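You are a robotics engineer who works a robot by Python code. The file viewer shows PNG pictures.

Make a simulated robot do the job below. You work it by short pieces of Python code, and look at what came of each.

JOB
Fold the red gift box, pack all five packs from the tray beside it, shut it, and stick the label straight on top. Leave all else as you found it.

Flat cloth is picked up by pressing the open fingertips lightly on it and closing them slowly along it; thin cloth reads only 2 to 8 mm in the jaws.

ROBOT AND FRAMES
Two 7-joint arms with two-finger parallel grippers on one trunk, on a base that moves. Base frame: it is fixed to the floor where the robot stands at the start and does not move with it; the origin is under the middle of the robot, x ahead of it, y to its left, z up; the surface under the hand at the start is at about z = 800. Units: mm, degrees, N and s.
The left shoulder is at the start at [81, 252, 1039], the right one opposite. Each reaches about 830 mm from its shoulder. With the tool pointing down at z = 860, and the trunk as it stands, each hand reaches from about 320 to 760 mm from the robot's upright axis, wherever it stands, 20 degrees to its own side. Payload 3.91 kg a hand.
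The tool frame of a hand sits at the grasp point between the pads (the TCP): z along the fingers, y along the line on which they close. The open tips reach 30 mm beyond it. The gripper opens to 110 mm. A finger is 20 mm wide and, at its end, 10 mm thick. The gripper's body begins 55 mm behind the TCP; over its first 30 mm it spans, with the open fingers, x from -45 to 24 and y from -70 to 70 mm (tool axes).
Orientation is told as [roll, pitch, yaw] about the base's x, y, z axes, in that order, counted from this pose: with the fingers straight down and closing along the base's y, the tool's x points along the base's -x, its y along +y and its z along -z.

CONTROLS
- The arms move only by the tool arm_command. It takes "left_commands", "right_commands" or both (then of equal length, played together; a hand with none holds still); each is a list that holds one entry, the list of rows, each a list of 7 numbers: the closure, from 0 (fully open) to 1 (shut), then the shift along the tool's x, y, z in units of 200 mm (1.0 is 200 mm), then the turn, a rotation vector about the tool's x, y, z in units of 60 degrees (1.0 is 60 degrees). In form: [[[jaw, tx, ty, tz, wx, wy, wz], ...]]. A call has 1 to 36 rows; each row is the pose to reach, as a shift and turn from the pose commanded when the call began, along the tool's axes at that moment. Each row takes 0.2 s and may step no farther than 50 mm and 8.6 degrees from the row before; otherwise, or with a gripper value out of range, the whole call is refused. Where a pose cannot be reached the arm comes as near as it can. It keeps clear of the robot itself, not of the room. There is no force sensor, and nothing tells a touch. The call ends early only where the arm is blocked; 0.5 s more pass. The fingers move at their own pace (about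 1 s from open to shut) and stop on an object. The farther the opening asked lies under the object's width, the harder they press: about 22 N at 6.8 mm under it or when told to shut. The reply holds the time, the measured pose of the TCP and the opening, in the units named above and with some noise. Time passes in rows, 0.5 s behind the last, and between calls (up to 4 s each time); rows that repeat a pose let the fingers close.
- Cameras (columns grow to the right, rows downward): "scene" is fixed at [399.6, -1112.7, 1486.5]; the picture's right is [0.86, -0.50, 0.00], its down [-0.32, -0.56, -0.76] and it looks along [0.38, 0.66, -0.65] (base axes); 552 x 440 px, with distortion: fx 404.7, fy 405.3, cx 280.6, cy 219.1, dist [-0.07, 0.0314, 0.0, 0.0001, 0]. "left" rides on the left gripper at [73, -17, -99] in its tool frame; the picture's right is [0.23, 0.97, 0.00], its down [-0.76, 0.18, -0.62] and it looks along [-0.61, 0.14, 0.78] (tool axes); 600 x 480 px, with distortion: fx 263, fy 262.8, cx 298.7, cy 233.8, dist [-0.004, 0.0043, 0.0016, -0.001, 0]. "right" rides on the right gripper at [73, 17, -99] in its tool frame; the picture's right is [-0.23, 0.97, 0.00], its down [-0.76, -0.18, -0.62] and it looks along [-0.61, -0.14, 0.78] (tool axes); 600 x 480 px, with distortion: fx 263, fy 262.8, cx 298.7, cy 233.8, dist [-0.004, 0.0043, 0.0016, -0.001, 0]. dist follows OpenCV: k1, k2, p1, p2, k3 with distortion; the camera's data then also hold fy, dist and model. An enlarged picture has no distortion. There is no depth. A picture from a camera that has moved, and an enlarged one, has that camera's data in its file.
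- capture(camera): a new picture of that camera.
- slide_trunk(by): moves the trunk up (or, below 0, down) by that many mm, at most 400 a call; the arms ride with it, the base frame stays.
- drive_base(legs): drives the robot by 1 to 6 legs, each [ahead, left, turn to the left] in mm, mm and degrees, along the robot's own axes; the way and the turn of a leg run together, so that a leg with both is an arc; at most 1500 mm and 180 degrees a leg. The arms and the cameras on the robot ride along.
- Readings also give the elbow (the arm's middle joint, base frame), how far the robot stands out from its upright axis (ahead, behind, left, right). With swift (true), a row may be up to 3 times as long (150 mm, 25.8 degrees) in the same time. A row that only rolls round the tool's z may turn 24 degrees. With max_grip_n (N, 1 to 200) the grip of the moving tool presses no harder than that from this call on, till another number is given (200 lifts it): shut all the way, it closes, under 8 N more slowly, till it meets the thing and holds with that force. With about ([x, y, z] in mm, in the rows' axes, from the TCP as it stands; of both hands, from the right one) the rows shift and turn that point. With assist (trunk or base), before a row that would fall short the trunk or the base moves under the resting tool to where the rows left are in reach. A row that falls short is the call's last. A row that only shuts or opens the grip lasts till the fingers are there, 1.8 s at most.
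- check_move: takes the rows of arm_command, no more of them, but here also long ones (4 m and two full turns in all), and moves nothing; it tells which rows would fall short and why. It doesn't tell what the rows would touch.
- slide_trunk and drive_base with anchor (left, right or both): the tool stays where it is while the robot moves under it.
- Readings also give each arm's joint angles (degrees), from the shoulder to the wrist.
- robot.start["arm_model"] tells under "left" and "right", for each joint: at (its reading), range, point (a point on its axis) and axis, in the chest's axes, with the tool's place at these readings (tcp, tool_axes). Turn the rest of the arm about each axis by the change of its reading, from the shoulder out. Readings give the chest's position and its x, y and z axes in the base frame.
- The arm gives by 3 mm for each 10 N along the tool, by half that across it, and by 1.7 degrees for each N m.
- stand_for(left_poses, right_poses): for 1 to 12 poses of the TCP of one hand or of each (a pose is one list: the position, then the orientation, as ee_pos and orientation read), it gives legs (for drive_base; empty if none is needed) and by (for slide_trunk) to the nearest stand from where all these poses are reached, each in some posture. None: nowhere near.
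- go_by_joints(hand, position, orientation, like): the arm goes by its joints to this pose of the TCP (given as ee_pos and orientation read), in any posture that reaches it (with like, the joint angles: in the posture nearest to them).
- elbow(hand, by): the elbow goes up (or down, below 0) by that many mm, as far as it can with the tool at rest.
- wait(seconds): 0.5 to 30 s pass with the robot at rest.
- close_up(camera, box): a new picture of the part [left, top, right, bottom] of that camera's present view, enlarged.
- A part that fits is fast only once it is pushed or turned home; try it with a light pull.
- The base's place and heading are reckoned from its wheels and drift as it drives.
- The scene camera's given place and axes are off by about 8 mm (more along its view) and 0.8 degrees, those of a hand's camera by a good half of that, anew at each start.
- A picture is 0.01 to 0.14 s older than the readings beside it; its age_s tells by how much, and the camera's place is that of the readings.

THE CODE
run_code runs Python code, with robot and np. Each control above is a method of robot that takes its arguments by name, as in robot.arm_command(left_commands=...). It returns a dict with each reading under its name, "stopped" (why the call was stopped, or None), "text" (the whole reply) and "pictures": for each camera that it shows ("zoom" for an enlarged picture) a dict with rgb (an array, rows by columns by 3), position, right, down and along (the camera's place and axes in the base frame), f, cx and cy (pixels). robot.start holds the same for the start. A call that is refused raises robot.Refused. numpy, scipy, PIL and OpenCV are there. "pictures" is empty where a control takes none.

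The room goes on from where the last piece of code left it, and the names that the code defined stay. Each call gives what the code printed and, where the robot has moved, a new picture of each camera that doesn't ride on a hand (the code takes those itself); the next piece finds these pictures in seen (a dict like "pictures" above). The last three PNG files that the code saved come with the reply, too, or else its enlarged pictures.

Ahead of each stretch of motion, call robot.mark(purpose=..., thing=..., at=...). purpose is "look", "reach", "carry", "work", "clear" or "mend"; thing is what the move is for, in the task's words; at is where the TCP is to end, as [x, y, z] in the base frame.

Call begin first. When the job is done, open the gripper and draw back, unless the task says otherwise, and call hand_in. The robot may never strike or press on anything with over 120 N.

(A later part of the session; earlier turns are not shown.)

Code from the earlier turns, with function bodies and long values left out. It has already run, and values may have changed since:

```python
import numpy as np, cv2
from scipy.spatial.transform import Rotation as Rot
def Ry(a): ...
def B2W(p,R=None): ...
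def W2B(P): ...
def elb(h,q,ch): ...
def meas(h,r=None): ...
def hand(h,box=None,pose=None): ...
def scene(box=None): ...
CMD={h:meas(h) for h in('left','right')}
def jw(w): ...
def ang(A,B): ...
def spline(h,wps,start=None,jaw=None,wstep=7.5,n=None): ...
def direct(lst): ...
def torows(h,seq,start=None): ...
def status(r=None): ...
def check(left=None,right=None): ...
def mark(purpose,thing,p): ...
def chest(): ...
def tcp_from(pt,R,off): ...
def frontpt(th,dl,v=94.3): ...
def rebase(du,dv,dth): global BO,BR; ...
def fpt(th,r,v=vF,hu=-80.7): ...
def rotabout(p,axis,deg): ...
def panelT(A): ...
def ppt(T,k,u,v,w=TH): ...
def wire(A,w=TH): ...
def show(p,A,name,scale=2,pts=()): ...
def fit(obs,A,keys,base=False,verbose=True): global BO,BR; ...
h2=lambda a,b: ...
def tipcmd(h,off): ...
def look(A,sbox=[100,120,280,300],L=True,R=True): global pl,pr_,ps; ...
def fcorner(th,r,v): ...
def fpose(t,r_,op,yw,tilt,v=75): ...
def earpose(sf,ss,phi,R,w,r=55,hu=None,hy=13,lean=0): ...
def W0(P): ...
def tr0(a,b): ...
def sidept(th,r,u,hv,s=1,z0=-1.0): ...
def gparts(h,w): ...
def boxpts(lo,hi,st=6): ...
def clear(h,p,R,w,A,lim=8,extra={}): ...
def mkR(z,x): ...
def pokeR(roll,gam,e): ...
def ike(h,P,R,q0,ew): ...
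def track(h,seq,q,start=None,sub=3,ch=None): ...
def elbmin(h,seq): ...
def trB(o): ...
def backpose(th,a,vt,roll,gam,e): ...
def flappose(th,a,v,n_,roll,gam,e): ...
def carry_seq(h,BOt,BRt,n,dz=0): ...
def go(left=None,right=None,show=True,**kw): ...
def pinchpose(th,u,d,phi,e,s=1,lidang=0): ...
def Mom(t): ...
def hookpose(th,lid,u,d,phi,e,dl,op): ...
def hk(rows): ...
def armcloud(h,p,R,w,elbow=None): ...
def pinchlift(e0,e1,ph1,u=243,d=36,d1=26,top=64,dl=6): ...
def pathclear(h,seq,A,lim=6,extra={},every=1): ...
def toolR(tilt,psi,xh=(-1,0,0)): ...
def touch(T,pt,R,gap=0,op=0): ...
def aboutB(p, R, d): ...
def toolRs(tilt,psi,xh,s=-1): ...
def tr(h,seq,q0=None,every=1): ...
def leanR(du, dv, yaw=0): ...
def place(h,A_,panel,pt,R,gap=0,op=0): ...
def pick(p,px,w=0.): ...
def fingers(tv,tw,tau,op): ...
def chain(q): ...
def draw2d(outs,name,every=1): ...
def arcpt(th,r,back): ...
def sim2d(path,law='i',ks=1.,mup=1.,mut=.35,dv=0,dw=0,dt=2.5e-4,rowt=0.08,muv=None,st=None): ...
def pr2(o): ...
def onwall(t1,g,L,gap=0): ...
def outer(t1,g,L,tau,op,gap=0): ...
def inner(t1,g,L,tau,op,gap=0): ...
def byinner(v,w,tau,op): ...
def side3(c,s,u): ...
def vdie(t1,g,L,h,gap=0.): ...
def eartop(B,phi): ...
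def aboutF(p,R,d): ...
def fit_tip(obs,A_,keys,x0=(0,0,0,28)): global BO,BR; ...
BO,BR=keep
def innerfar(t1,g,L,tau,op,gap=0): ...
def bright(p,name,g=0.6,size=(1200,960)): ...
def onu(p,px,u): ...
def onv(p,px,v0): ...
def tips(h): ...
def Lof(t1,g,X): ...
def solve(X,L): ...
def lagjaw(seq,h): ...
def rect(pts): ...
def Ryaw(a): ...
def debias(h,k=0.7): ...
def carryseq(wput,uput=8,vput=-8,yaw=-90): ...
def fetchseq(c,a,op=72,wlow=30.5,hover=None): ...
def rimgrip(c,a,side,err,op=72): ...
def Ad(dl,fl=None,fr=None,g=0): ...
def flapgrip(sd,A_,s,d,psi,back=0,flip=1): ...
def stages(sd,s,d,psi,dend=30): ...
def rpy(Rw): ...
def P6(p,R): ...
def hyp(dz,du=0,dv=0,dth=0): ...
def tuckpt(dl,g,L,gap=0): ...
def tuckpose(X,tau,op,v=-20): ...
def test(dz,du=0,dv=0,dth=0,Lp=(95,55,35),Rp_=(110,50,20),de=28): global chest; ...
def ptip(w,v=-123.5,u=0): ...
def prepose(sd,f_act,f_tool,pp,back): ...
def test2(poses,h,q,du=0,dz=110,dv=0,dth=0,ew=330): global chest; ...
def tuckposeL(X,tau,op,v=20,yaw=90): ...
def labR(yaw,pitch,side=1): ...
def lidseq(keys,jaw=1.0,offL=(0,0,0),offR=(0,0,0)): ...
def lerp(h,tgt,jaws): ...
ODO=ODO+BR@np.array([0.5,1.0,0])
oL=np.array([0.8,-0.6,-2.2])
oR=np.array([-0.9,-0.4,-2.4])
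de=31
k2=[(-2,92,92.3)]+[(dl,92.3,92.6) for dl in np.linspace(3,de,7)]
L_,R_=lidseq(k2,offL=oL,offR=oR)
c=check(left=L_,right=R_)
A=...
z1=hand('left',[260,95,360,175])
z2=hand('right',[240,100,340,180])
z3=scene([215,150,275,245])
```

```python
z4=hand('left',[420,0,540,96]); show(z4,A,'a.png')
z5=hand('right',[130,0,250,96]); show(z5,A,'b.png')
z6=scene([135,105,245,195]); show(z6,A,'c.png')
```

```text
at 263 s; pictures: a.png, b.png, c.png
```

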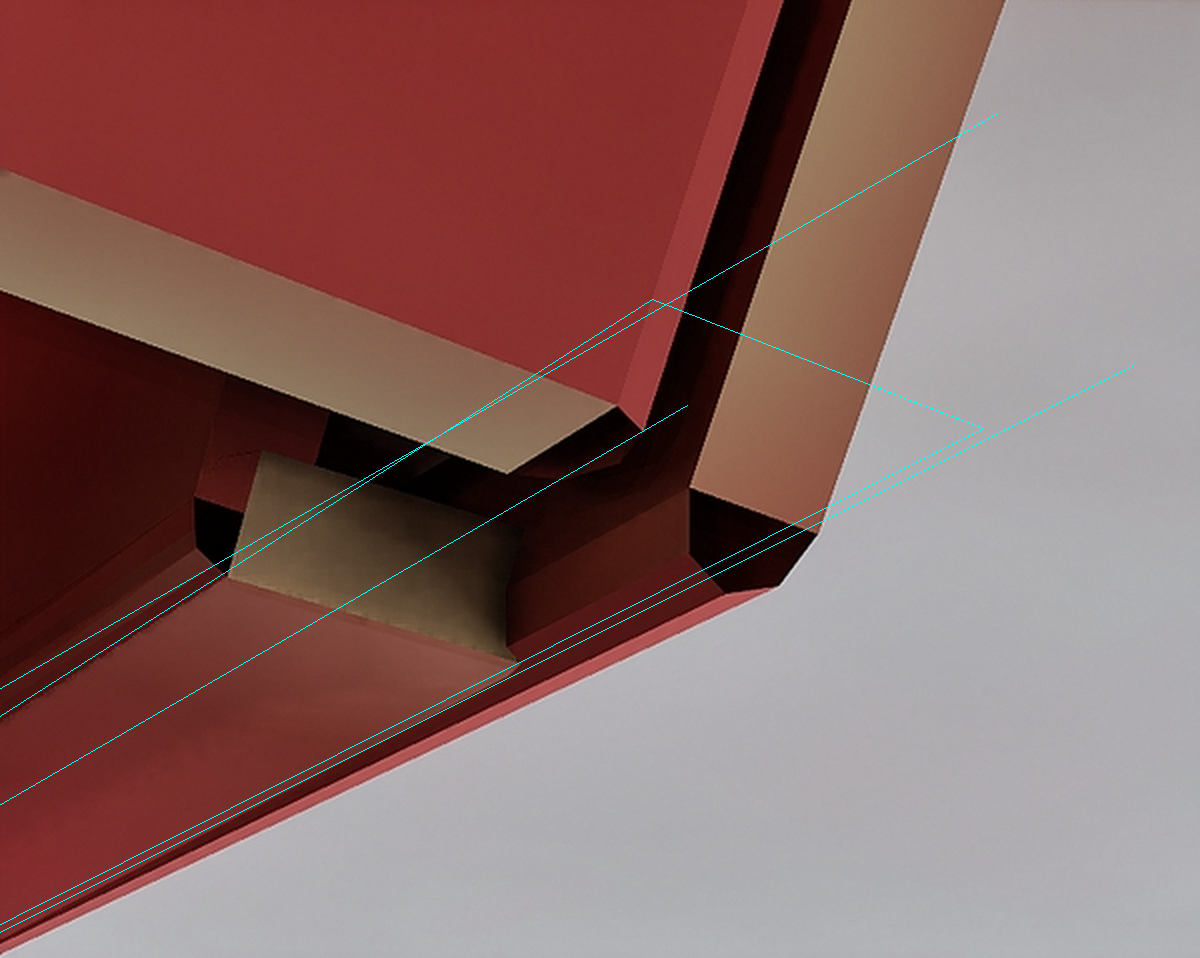

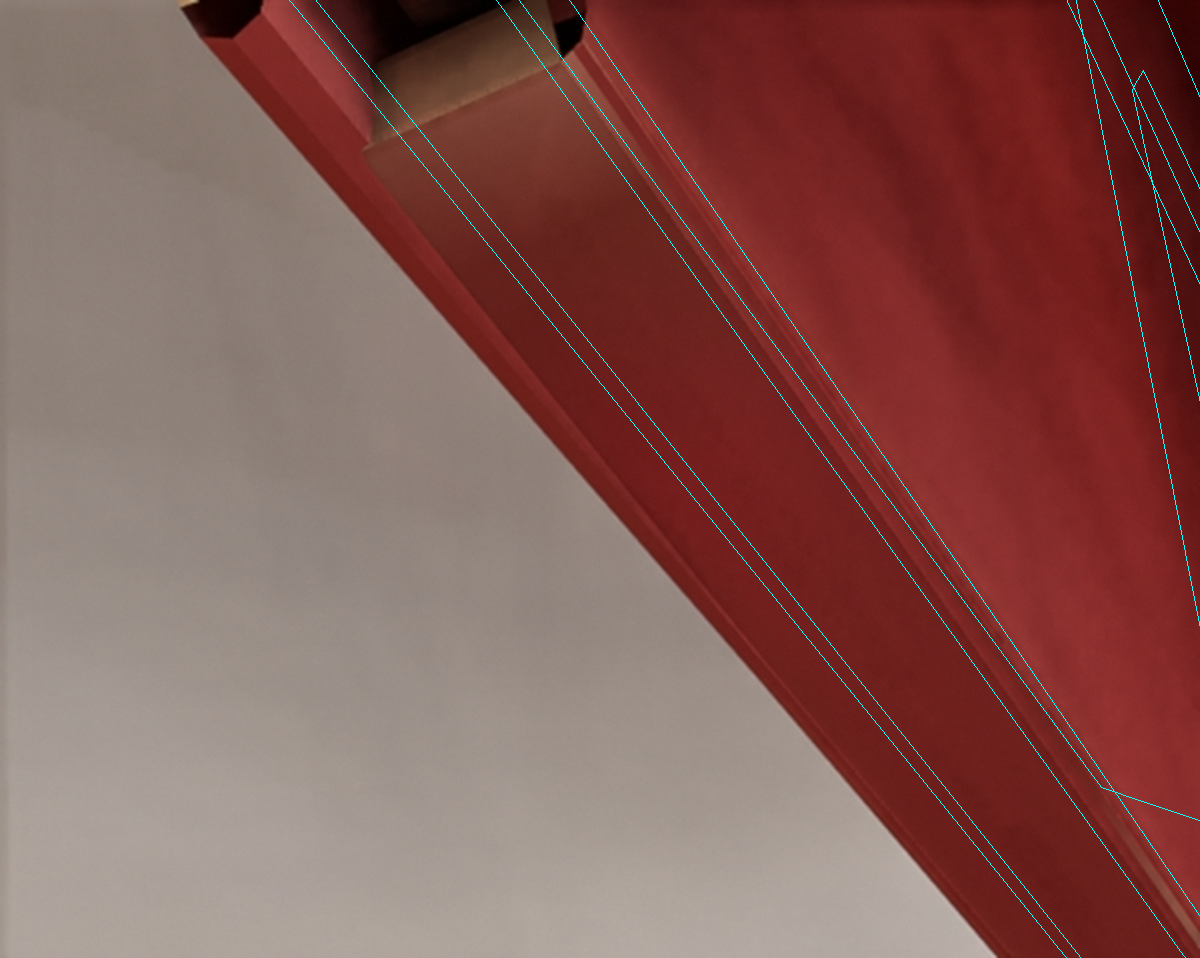

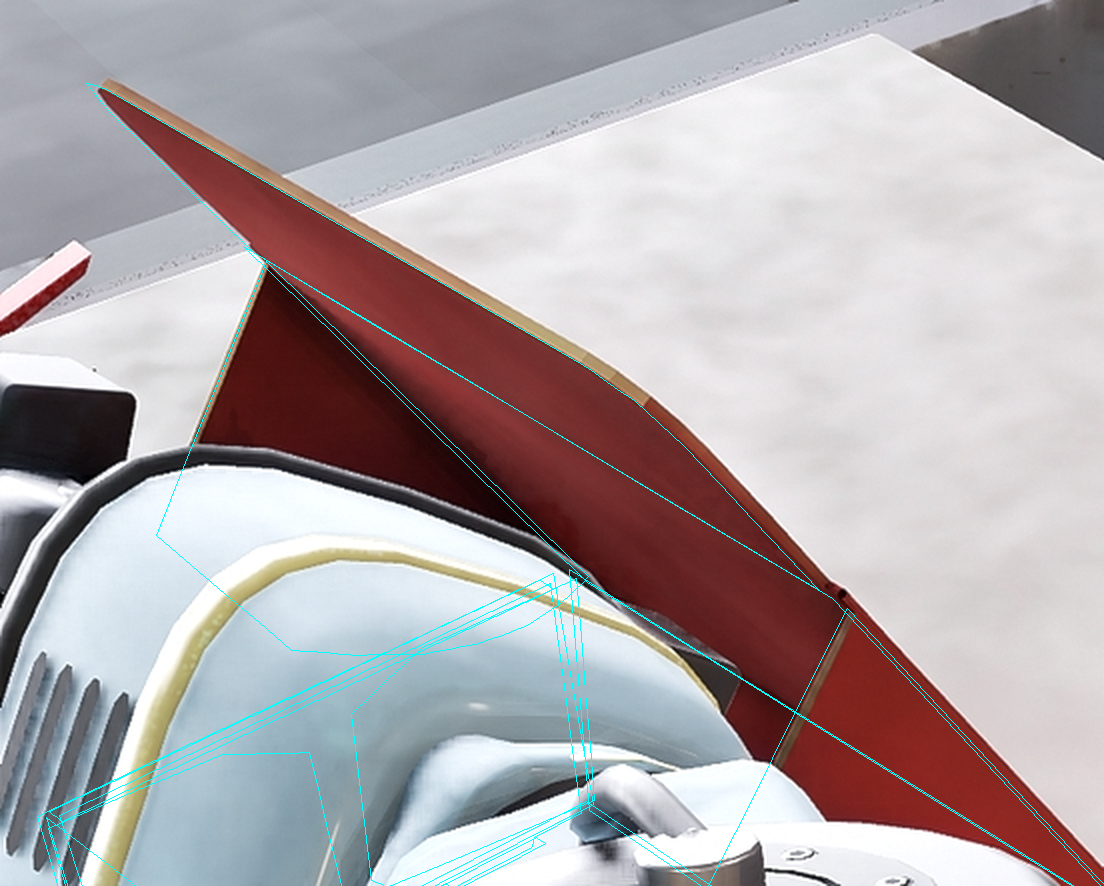

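```python
obs=[(z4,h2(755,510),'L',-83,210,1.2),(z4,h2(563,438),'F',-162.6,125.6,1.2),(z5,h2(220,0),'R',-83,-210,1.2),(z3,h2(636,476),'R',83,-210,0),(z3,h2(647,707),'R',83,-128.5,0),(z3,h2(624,470),'B',163,-125.6,1.2),
(z6,h2(843,594),'lid',323,-117.6,1.2),(z6,h2(582,358),'tuck',398,-93,1.2),(z6,h2(103,84),'tuck',398,93,1.2),(z6,h2(266,264),'fL',316,117.6,1.2)]
x=fit(obs,A,['F','B','lid'],base=True)
for nm,p,px in[('Lf',z4,h2(755,510)),('Rf',z5,h2(220,0))]: print(nm,pick(p,px,82.7).round(1))
print(onv(z3,h2(647,707),-129.7).round(1),onv(z3,h2(636,476),-129.7).round(1))
```

```text
{'F': np.float64(90.0), 'B': np.float64(89.3), 'lid': np.float64(31.7)} base [ 5.86 -1.45  0.15] res mm [ 0.9  0.2  0.6  1.   0.   1.5 -0.4  0.5  0.3  1.  -0.4  0.6 -0.9  0.4  1.2  0.7  1.3  0.7 -0.6 -0.6]
Lf [-77.3 126.3  82.7]
Rf [ -77.7 -129.4   82.7]
[  90.  -129.7    1.3] [  90.7 -129.7   81.9]
at 263 s; pictures: none, as the robot has not moved
```

```python
rebase(5.9,-1.45,0.15); A.update(F=89.8,B=89.3,lid=31.7,fL=92,fR=89.5); H0=(panelT(A)['lid']@[163,0,1.2,1])[[0,2]]; print(H0)
VD=32
def diepose(dl,g,L,tau,op=80,v=None,gap=0):
    """front fingertip on the tuck; L is the place of the pad edge (or of the outer corner less 10)"""
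    if dl+g<90+tau: X=tuckpt(dl,g,L+9,gap)+9*np.array([np.cos(np.radians(tau)),np.sin(np.radians(tau))])
    else: X=tuckpt(dl,g,L,gap)
    return tuckpose(X,tau,op,VD if v is None else v)
def reartip(p,R,op): 
    s=np.sign(R[0,1]); return p+R@np.array([0,s*op/2,30])
def lidgap(X,dl):
    a=np.radians(dl); return (X[[0,2]]-H0)@np.array([np.cos(a),np.sin(a)])-1.2
p0,R0=W2B(CMD['right'][0]),BR.T@CMD['right'][1]
pS,RS,jS=diepose(31,0,53,8,gap=12); print(pS.round(0))
w1=(p0-20*R0[:,2]+[0,-2,0],R0,jw(24),22); w2=(p0-66*R0[:,2]+[0,-6,0],R0,jw(24),32)
w3=((-100,-105,262),Ry(-32)@Ryaw(26),jw(40),45); w4=((-72,-45,326),Ry(-16)@Ryaw(62),jw(70),45); w5=((-12,20,333),Ry(-9)@Ryaw(88),jw(80),40)
sR=[(CMD['right'][0],CMD['right'][1],jw(24))]+spline('right',[w1,w2,w3,w4,w5,(pS,RS,jS,20)],jaw=jw(24),wstep=8)
print(len(sR),pathclear('right',sR,A,22,{'L':armcloud('left',W2B(meas('left')[0]),BR.T@meas('left')[1],3)})); elbmin('right',sR)
for P,R,j in sR: print(W2B(P).round(0),(BR.T@R)[:,2].round(2),round(110*(1-j)))
check(right=sR);
```

```text
[82.5  82.69]
[ 24.  32. 316.]
18 {'tip/fR': (6.6, 0), 'fing/fR': (6.0, 0), 'clamp/fR': (17.4, 0), 'tip/tuck': (5.0, 16), 'fing/tuck': (19.7, 17)}
elbow min w 350.0 end [-195. -206.  461.] q min [ 114.   -2. -107.   58.   29.  -93.  -34.] max [138.  36. -91. 132. 101. -77. 102.]
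[ -18. -114.  149.] [ 0.78 -0.02 -0.63] 24
[ -35. -116.  163.] [ 0.78 -0.02 -0.63] 24
[ -62. -119.  183.] [ 0.78 -0.02 -0.63] 24
[ -77. -117.  202.] [ 0.75 -0.   -0.67] 26
[ -87. -113.  220.] [ 0.69  0.01 -0.72] 30
[ -95. -110.  236.] [ 0.63  0.01 -0.77] 34
[ -99. -107.  252.] [ 0.57  0.01 -0.82] 38
[-100. -104.  267.] [ 0.51  0.01 -0.86] 42
[-97. -97. 283.] [ 0.46  0.02 -0.89] 48
[-91. -85. 299.] [ 0.41  0.02 -0.91] 54
[-85. -70. 313.] [ 0.36  0.02 -0.93] 60
[-77. -54. 323.] [ 0.31  0.01 -0.95] 67
[-67. -37. 327.] [ 0.26  0.   -0.97] 71
[-51. -16. 330.] [ 0.23  0.01 -0.97] 74
[-30.   6. 332.] [ 0.19  0.01 -0.98] 77
[-11.  21. 333.] [ 0.16  0.   -0.99] 80
[  6.  29. 327.] [ 0.15  0.   -0.99] 80
[ 24.  32. 316.] [ 0.14 -0.   -0.99] 80
every row is in reach
at 263 s; pictures: scene
```

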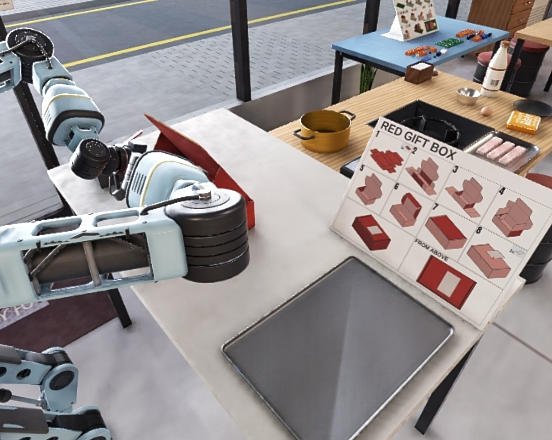

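```python
pC,RS,jS=diepose(31,0,53,8); pS=pC+[1,0,20]
w4=((-72,-45,326),Ry(-16)@Ryaw(62),jw(70),45); w5=((-20,15,335),Ry(-9)@Ryaw(86),jw(80),40)
sR=[(CMD['right'][0],CMD['right'][1],jw(24))]+spline('right',[w1,w2,w3,w4,w5,(pS,RS,jS,25)],jaw=jw(24),wstep=8)
print(len(sR),pathclear('right',sR,A,22))
T=panelT(A)['lid']; ax=T[:3,0]; c0=(T@[163,117.6,1.2,1])[:3]
def aboutax(h,c0,ax,deg):
    p,R=W2B(CMD[h][0]),BR.T@CMD[h][1]; Q=Rot.from_rotvec(ax*np.radians(deg)).as_matrix(); return B2W(c0+Q@(p-c0),Q@R)
sL=[aboutax('left',c0,ax,-1.3)+(1.0,),aboutax('left',c0,ax,-2.6)+(1.0,)]
print(W2B(CMD['left'][0]).round(1),W2B(sL[-1][0]).round(1))
c=check(left=sL,right=sR)
if 'every row' in c['text']:
    mark('reach','tuck of the lid',pS)
    r=go(left=sL,right=sR); A['fL']=89.5
    look(A,[130,60,330,270])
```

```text
18 {'tip/fR': (6.6, 0), 'fing/fR': (6.0, 0), 'clamp/fR': (17.4, 0), 'tip/tuck': (8.4, 10)}
[-11.4 116.2 130.2] [-11.4 118.8 130.2]
every row is in reach
["left joints allow a turn about the tool's z of: [130.0, -220.0]", "right joints allow a turn about the tool's z of: [210.0, -140.0]"]
left at [-12.2 117.9 135.3] err [-0.8 -0.9  5.1] rot [ 0.  -0.6 -0.3] w 2.8 q [ 124.   24. -130.  122. -164.   84.  -54.] elb [-157.  368.  400.]
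right at [ 13.8  32.  331.4] err [-0.7  0.   1.3] rot [-0.3 -0.3  0.4] w 79.3 q [132.  -1. -91.  61.  99. -94. -32.] elb [-195. -213.  471.]
t 267.4 stopped None chest [114.9, -414.4, 1173.5]
at 267 s; pictures: scene, a.png, b.png, c.png
```

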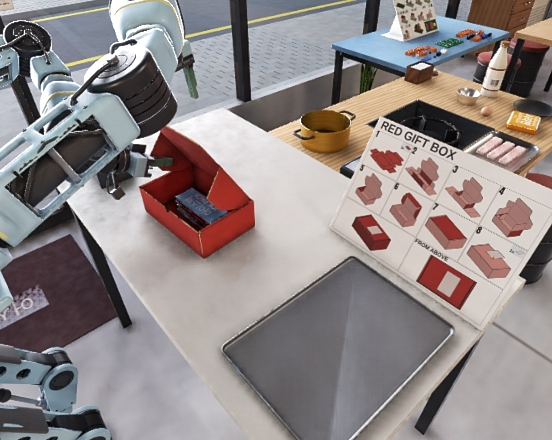

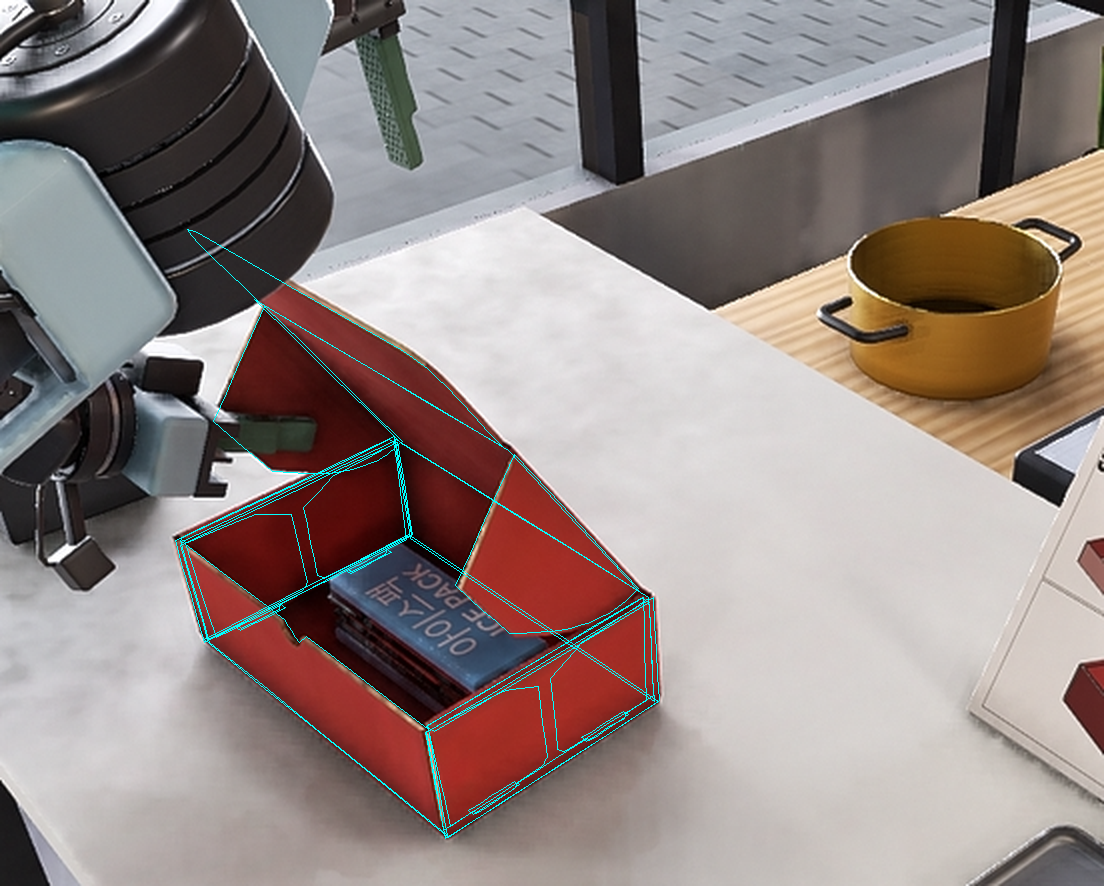

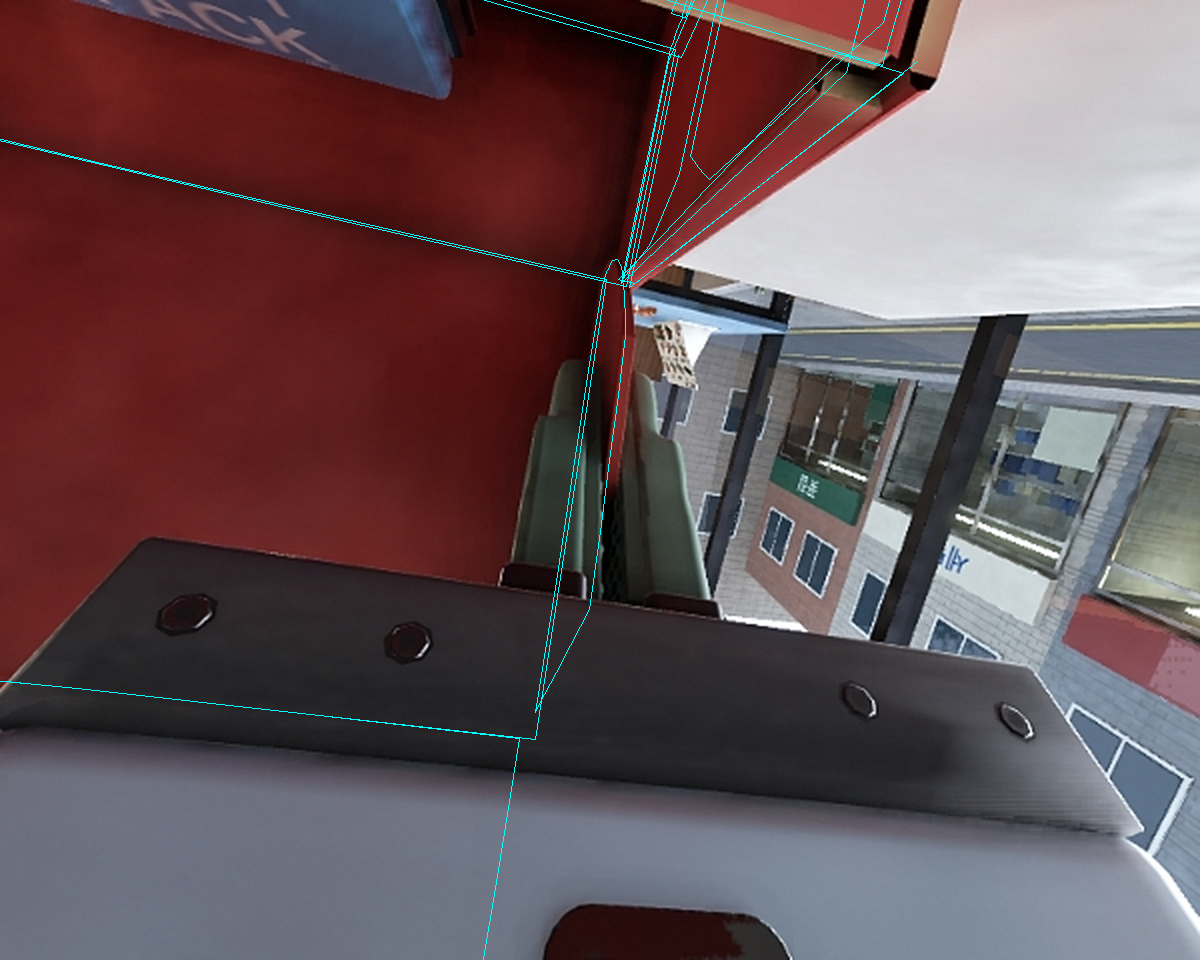

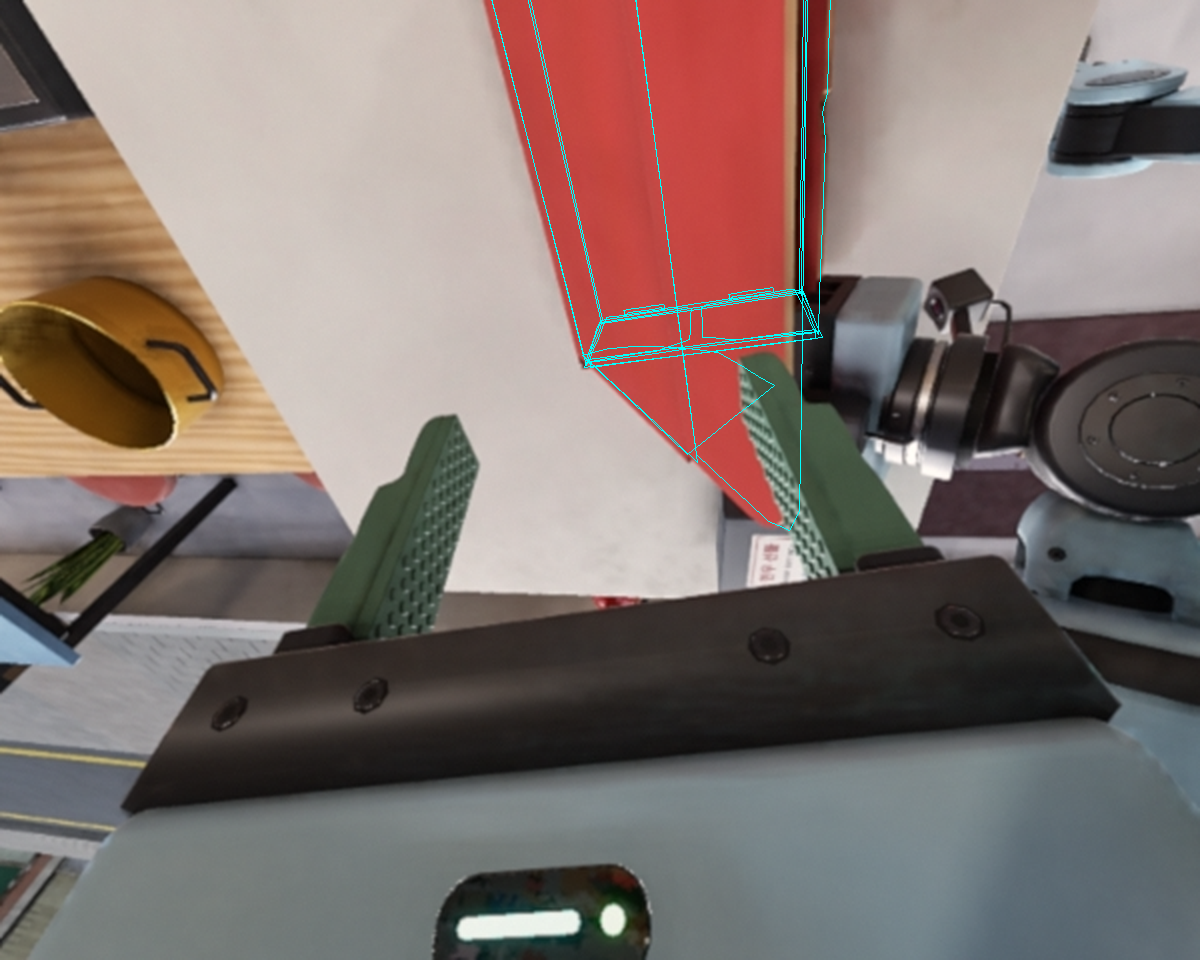

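```python
off=np.array([0.7,0,-1.3])
ks=[(30.6,g,53,8-5*g/58) for g in(0,7,16,26,37,48,58)]
sR=[]
for k in ks:
    p,R,j=diepose(*k); sR.append(B2W(p+off,R)+(j,))
print([W2B(s[0]).round(0).tolist() for s in sR])
c=check(right=sR)
if 'every row' in c['text']:
    mark('work','tuck of the lid',W2B(sR[-1][0]))
    r=go(right=sR); A=Ad(31,g=58)
    look(A,[130,110,290,270])
```

```text
[[16.0, 32.0, 310.0], [10.0, 32.0, 305.0], [3.0, 32.0, 298.0], [-4.0, 32.0, 289.0], [-9.0, 32.0, 278.0], [-12.0, 32.0, 266.0], [-13.0, 32.0, 254.0]]
every row is in reach
["right joints allow a turn about the tool's z of: [200.0, -140.0]"]
left at [-12.1 118.3 135.1] err [-0.7 -0.5  4.9] rot [-0.  -0.7 -0.3] w 2.8 q [ 123.   24. -130.  122. -164.   84.  -54.] elb [-157.  369.  401.]
right at [-13.   32.5 259.9] err [-0.2  0.5  5.5] rot [0.1 0.3 0.6] w 79.9 q [125.   2. -93.  69.  99. -90. -28.] elb [-187. -228.  434.]
t 269.2 stopped None chest [115.1, -413.8, 1175.1]
at 269 s; pictures: scene, a.png, b.png, c.png
```

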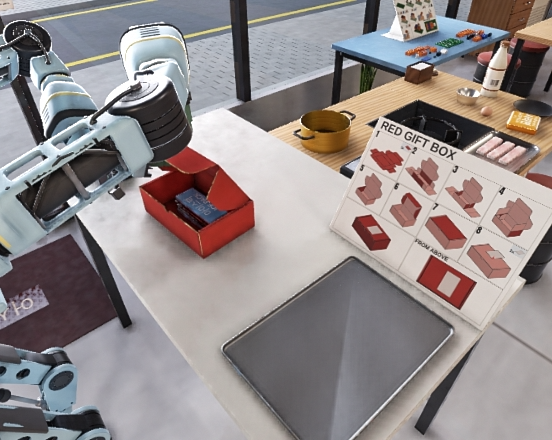

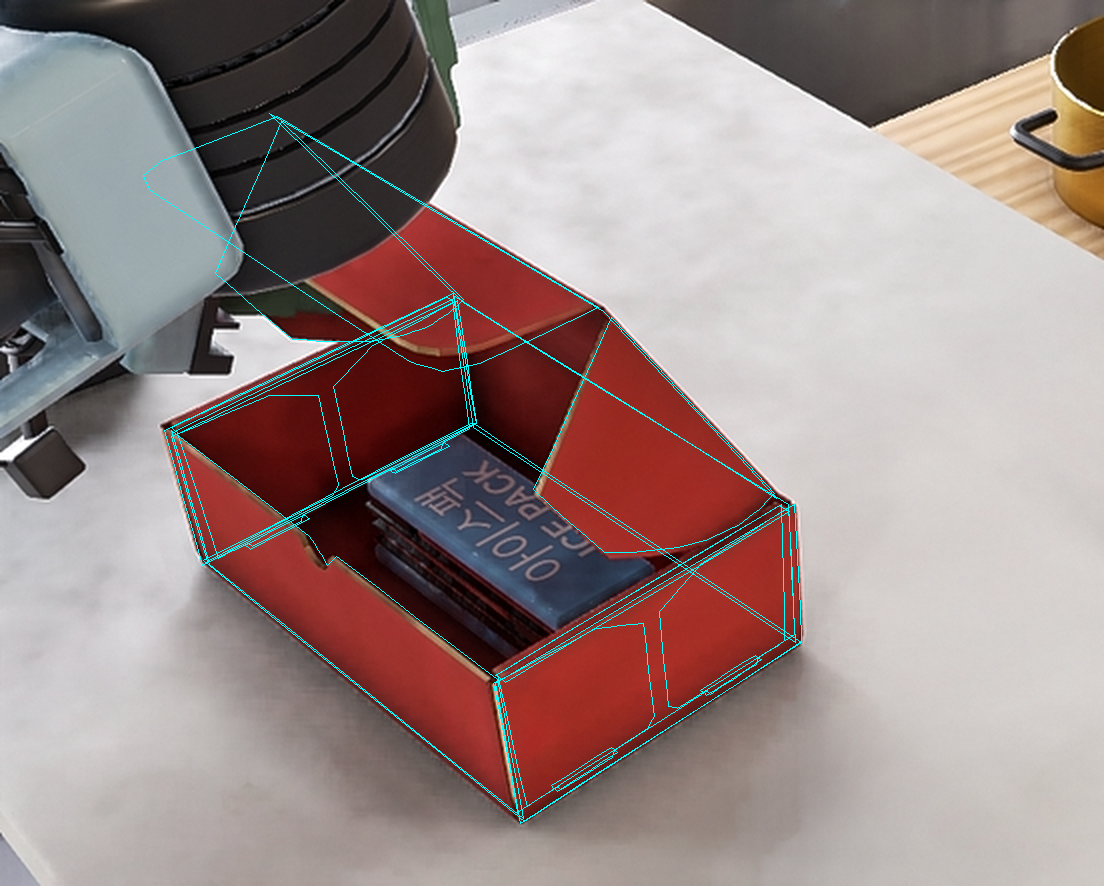

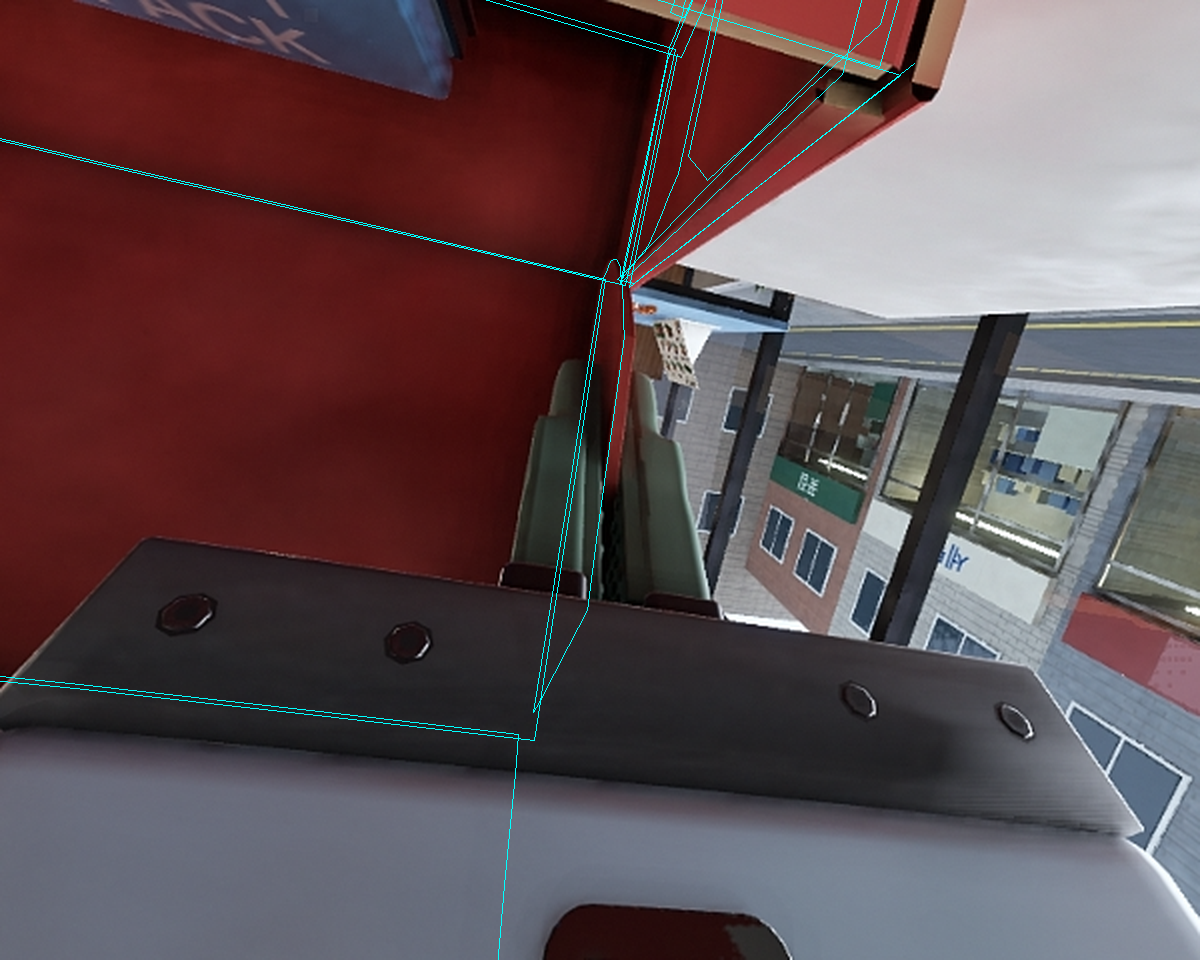

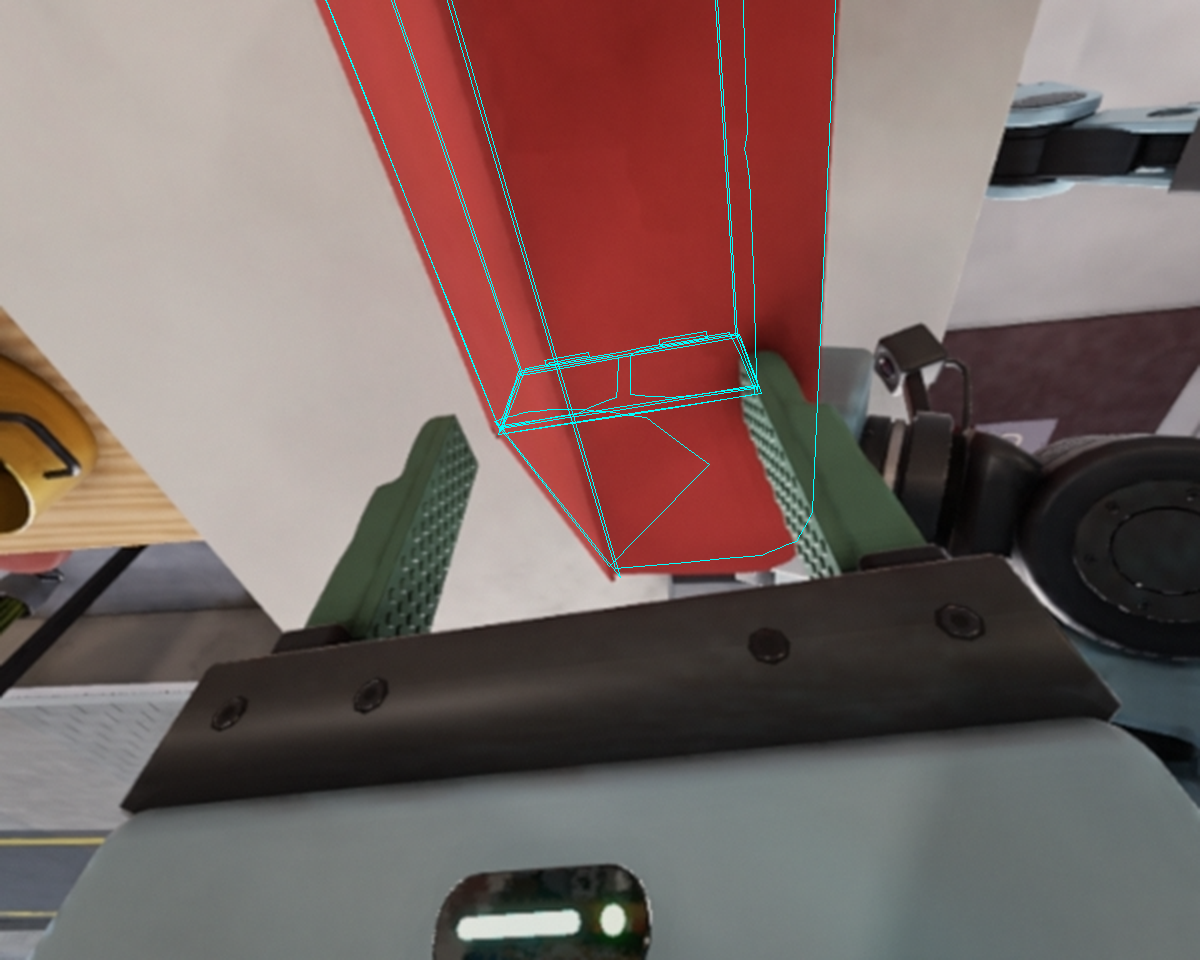

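```python
ys_=np.radians([2,6,15,40,100,400]); kk_=np.array([1.6,1.1,.55,.3,.14,.14])
def simlid(path,mu,muc,hold=0,g0=52,n=500,K=1000*.55/0.72,du=0):
    # path rows: (X pad edge u,w, tau, op); hold: rows during which the lid is held
    q=np.radians([30.8,g0]); Z=np.array([np.clip(np.radians(-30),q[0]-ys_,q[0]+ys_),np.clip(0,q[1]-ys_,q[1]+ys_)]); Z[0]=np.clip(Z[0],q[0]-ys_,q[0]+ys_)
    Mf=muc*1.77*550; anc={}; out=[]; kc=3.3; path=np.array(path,float); Hh=H0+[du,0]
    for r in range(len(path)-1):
        for s in range(n):
            c=path[r]+(path[r+1]-path[r])*(s+1)/n; e=np.array([np.cos(np.radians(c[2])),np.sin(np.radians(c[2]))])
            a,b=q[0],q[0]+q[1]; tl=np.array([-np.sin(a),np.cos(a)]); nl=np.array([np.cos(a),np.sin(a)]); C=Hh+160*tl; tt=np.array([-np.sin(b),np.cos(b)]); nt=np.array([np.cos(b),np.sin(b)])
            tq=np.zeros(2); new={}; Fs=np.zeros(2); info={}
            cands=[(1.2-(X-C)@nt,X) for X in(c[:2],c[:2]-8*e) if -1<(X-C)@tt<75]
            lst=[]
            if cands: pen,X=max(cands,key=lambda t:t[0]); lst.append(('f',pen,X,tt,nt,(c[:2]-C)@tt))
            X=c[:2]+c[3]*e
            if (X-Hh)@tl<160: lst.append(('r',1.2-(X-Hh)@nl,X,tl,nl,(X-Hh)@tl))
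            for key,pen,X,t_,n_,sl in lst:
                if pen<=0: continue
                N=kc*pen; s0=anc.get(key,sl); ft=2*kc*(sl-s0)
                if abs(ft)>mu*N: ft=np.sign(ft)*mu*N; s0=sl-ft/(2*kc)
                new[key]=s0; F=-N*n_+ft*t_; Fs+=F; info[key]=(round(N,1),round(sl))
                tq[0]+=(X[0]-Hh[0])*F[1]-(X[1]-Hh[1])*F[0]
                if key=='f': tq[1]+=(X[0]-C[0])*F[1]-(X[1]-C[1])*F[0]
            anc=new; Z=np.clip(Z,q[:,None]-ys_,q[:,None]+ys_); M=K*((q[:,None]-Z)@kk_)*[1.04,1]; t=tq-M
            t[0]=np.sign(t[0])*max(0,abs(t[0])-Mf)*(r>=hold)
            q=q+t/np.array([9e5,1.2e5])
        tip=C+75*tt-[du,0]; out.append((np.degrees(q).round(0),info,Fs.round(1),tip.round(0),M.round(0)))
    return out
def row(dl,g,L,tau,op=80,push=2.5):
    p,R,j=diepose(dl,g,L,tau,op,gap=-push); s=-np.sign(R[0,1]); X=p+R@np.array([0,s*op/2,30]); return [X[0],X[2],tau,op]
def taufor(dl,g,L,op,gap=0.):
    X=tuckpt(dl,g,L); a=np.radians(dl); nl=np.array([np.cos(a),np.sin(a)]); c=(1.2+gap-(X-H0)@nl)/op
    return dl-np.degrees(np.arccos(np.clip(c,-1,1)))
for k in[(35,80,55),(38,92,55),(42,102,55),(47,108,55),(53,110,55),(60,110,55),(67,110,55)]: print(k,[round(taufor(*k,op)) for op in(70,80,90)])
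ks=[(30.8,52,53,3),(30.8,61,55,0),(30.8,61,55,0),(31.5,72,55,-4),(34,85,55,-8),(38,96,55,-10),(43,105,55,-8),(49,110,55,-2),(55,110,55,4),(61,110,55,11),(67,110,55,18)]
for mu,muc in[(.35,.2),(.35,.35),(.35,.6),(1.4,.35)]:
    print('mu',mu,muc)
    for k,o in zip(ks[1:],simlid([row(*k) for k in ks],mu,muc,hold=1)): print('  ',k,o)
```

```text
(35, 80, 55) [-3, -11, -17]
(38, 92, 55) [1, -7, -13]
(42, 102, 55) [4, -4, -10]
(47, 108, 55) [7, -1, -6]
(53, 110, 55) [13, 5, -1]
(60, 110, 55) [20, 12, 6]
(67, 110, 55) [27, 19, 13]
mu 0.35 0.2
   (30.8, 61, 55, 0) (array([31., 60.]), {'f': (np.float64(12.3), 55)}, array([ -4.2, -12.3]), array([-74., 219.]), array([653., 624.]))
   (30.8, 61, 55, 0) (array([32., 58.]), {'f': (np.float64(8.7), 52)}, array([ 3. , -8.7]), array([-77., 219.]), array([657., 528.]))
   (31.5, 72, 55, -4) (array([36., 59.]), {'f': (np.float64(13.3), 43)}, array([  5.9, -12.8]), array([-87., 205.]), array([674., 585.]))
   (34, 85, 55, -8) (array([44., 58.]), {'f': (np.float64(18.1), 27)}, array([ 10. , -16.3]), array([-102.,  182.]), array([705., 530.]))
   (38, 96, 55, -10) (array([54., 49.]), {'f': (np.float64(17.9), 8)}, array([ 10.4, -15.9]), array([-120.,  158.]), array([745., 231.]))
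   (43, 105, 55, -8) (array([62., 40.]), {'f': (np.float64(13.2), -3)}, array([  7.4, -11.9]), array([-132.,  141.]), array([775.,  75.]))
   (49, 110, 55, -2) (array([69., 36.]), {'f': (np.float64(18.5), -9)}, array([  4.8, -17.8]), array([-139.,  121.]), array([799.,   6.]))
   (55, 110, 55, 4) (array([75., 35.]), {}, array([0., 0.]), array([-142.,   98.]), array([815.,  -7.]))
   (61, 110, 55, 11) (array([81., 35.]), {'f': (np.float64(19.3), -9)}, array([  8.5, -17.3]), array([-143.,   75.]), array([822.,  -7.]))
   (67, 110, 55, 18) (array([87., 35.]), {}, array([0., 0.]), array([-141.,   51.]), array([838.,  -7.]))
mu 0.35 0.35
   (30.8, 61, 55, 0) (array([31., 60.]), {'f': (np.float64(12.3), 55)}, array([ -4.2, -12.3]), array([-74., 219.]), array([653., 624.]))
   (30.8, 61, 55, 0) (array([31., 59.]), {'f': (np.float64(10.7), 54)}, array([  3.5, -10.7]), array([-76., 219.]), array([655., 585.]))
   (31.5, 72, 55, -4) (array([32., 69.]), {'f': (np.float64(13.0), 53)}, array([  5.3, -12.2]), array([-76., 203.]), array([658., 660.]))
   (34, 85, 55, -8) (array([34., 83.]), {'f': (np.float64(14.1), 54)}, array([  6.1, -12.7]), array([-75., 181.]), array([667., 709.]))
   (38, 96, 55, -10) (array([38., 94.]), {'f': (np.float64(14.7), 54), 'r': (np.float64(5.4), 94)}, array([  6.6, -15.9]), array([-73., 158.]), array([682., 750.]))
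   (43, 105, 55, -8) (array([ 43., 103.]), {'f': (np.float64(15.1), 54), 'r': (np.float64(10.3), 82)}, array([  7.2, -18.6]), array([-69., 137.]), array([701., 779.]))
   (49, 110, 55, -2) (array([ 49., 108.]), {'f': (np.float64(15.1), 55), 'r': (np.float64(6.3), 78)}, array([  9.6, -16.3]), array([-68., 118.]), array([724., 789.]))
   (55, 110, 55, 4) (array([ 55., 108.]), {'f': (np.float64(14.6), 55), 'r': (np.float64(6.3), 78)}, array([  9.6, -14.5]), array([-71., 102.]), array([747., 781.]))
   (61, 110, 55, 11) (array([ 60., 108.]), {'f': (np.float64(14.2), 56), 'r': (np.float64(5.7), 79)}, array([  8.4, -11.6]), array([-71.,  88.]), array([768., 786.]))
   (67, 110, 55, 18) (array([ 66., 108.]), {'f': (np.float64(13.7), 58), 'r': (np.float64(6.0), 80)}, array([  8.7, -10.8]), array([-71.,  74.]), array([788., 786.]))
mu 0.35 0.6
   (30.8, 61, 55, 0) (array([31., 60.]), {'f': (np.float64(12.3), 55)}, array([ -4.2, -12.3]), array([-74., 219.]), array([653., 624.]))
   (30.8, 61, 55, 0) (array([31., 59.]), {'f': (np.float64(10.9), 54)}, array([  1.9, -10.9]), array([-75., 219.]), array([654., 595.]))
   (31.5, 72, 55, -4) (array([32., 70.]), {'f': (np.float64(13.0), 54)}, array([  3.6, -12.5]), array([-75., 203.]), array([657., 662.]))
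   (34, 85, 55, -8) (array([34., 83.]), {'f': (np.float64(14.0), 55)}, array([  4.6, -13.4]), array([-74., 181.]), array([666., 711.]))
   (38, 96, 55, -10) (array([38., 94.]), {'f': (np.float64(14.6), 54), 'r': (np.float64(6.5), 94)}, array([  5.2, -17.4]), array([-72., 158.]), array([681., 751.]))
   (43, 105, 55, -8) (array([ 43., 103.]), {'f': (np.float64(15.0), 55), 'r': (np.float64(11.4), 82)}, array([  6. , -20.3]), array([-69., 137.]), array([701., 779.]))
   (49, 110, 55, -2) (array([ 49., 108.]), {'f': (np.float64(14.9), 55), 'r': (np.float64(7.6), 78)}, array([  8.6, -18.2]), array([-68., 119.]), array([723., 789.]))
   (55, 110, 55, 4) (array([ 55., 108.]), {'f': (np.float64(14.2), 56), 'r': (np.float64(8.9), 78)}, array([  8.3, -17.2]), array([-70., 104.]), array([745., 782.]))
   (61, 110, 55, 11) (array([ 60., 108.]), {'f': (np.float64(13.7), 58), 'r': (np.float64(8.9), 79)}, array([  5.3, -13.7]), array([-71.,  90.]), array([765., 786.]))
   (67, 110, 55, 18) (array([ 65., 109.]), {'f': (np.float64(13.2), 60), 'r': (np.float64(9.2), 80)}, array([  5.8, -13.1]), array([-71.,  76.]), array([785., 787.]))
mu 1.4 0.35
   (30.8, 61, 55, 0) (array([31., 60.]), {'f': (np.float64(12.6), 55)}, array([-11.8, -12.7]), array([-74., 220.]), array([653., 623.]))
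   (30.8, 61, 55, 0) (array([32., 58.]), {'f': (np.float64(9.5), 53)}, array([ 2.9, -9.5]), array([-77., 219.]), array([656., 551.]))
   (31.5, 72, 55, -4) (array([32., 69.]), {'f': (np.float64(13.2), 53)}, array([  5.4, -12.4]), array([-77., 203.]), array([659., 657.]))
   (34, 85, 55, -8) (array([35., 82.]), {'f': (np.float64(14.3), 53)}, array([  6.2, -12.8]), array([-75., 180.]), array([668., 708.]))
   (38, 96, 55, -10) (array([39., 93.]), {'f': (np.float64(14.9), 53), 'r': (np.float64(4.2), 94)}, array([  9.7, -18.9]), array([-73., 158.]), array([683., 749.]))
   (43, 105, 55, -8) (array([ 44., 103.]), {'f': (np.float64(15.3), 53), 'r': (np.float64(9.2), 82)}, array([ 14.4, -25. ]), array([-70., 136.]), array([702., 779.]))
   (49, 110, 55, -2) (array([ 49., 108.]), {'f': (np.float64(15.3), 54), 'r': (np.float64(5.2), 78)}, array([ 14.2, -19.4]), array([-68., 118.]), array([725., 788.]))
   (55, 110, 55, 4) (array([ 55., 108.]), {'f': (np.float64(14.8), 54), 'r': (np.float64(5.2), 78)}, array([ 14.4, -17. ]), array([-71., 102.]), array([748., 781.]))
   (61, 110, 55, 11) (array([ 61., 108.]), {'f': (np.float64(14.8), 54), 'r': (np.float64(2.1), 79)}, array([ 12.1, -11.6]), array([-72.,  86.]), array([771., 781.]))
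   (67, 110, 55, 18) (array([ 67., 108.]), {'f': (np.float64(14.8), 54)}, array([14. , -9.6]), array([-71.,  70.]), array([794., 781.]))
at 269 s; pictures: none, as the robot has not moved
```

```python
z1=scene([160,130,250,202]); show(z1,A,'a.png')
z2=hand('right',[280,230,430,350]); show(z2,A,'b.png')
pLm,RLm=W2B(meas('left')[0]),BR.T@meas('left')[1]
for g in(56,60,62,64,68): print(g,{k:v for k,v in clear('left',pLm,RLm,3,Ad(31,g=g),12).items() if 'tuck' in k})
print(tips('right'))
```

```text
56 {'block/tuck': 6.4}
60 {'block/tuck': 1.8}
62 {'block/tuck': -0.3}
64 {'block/tuck': -2.3}
68 {'block/tuck': -5.9}
[array([-51.5,  32.2, 228.1]), array([ 28.3,  33. , 231.8])]
at 269 s; pictures: a.png, b.png
```

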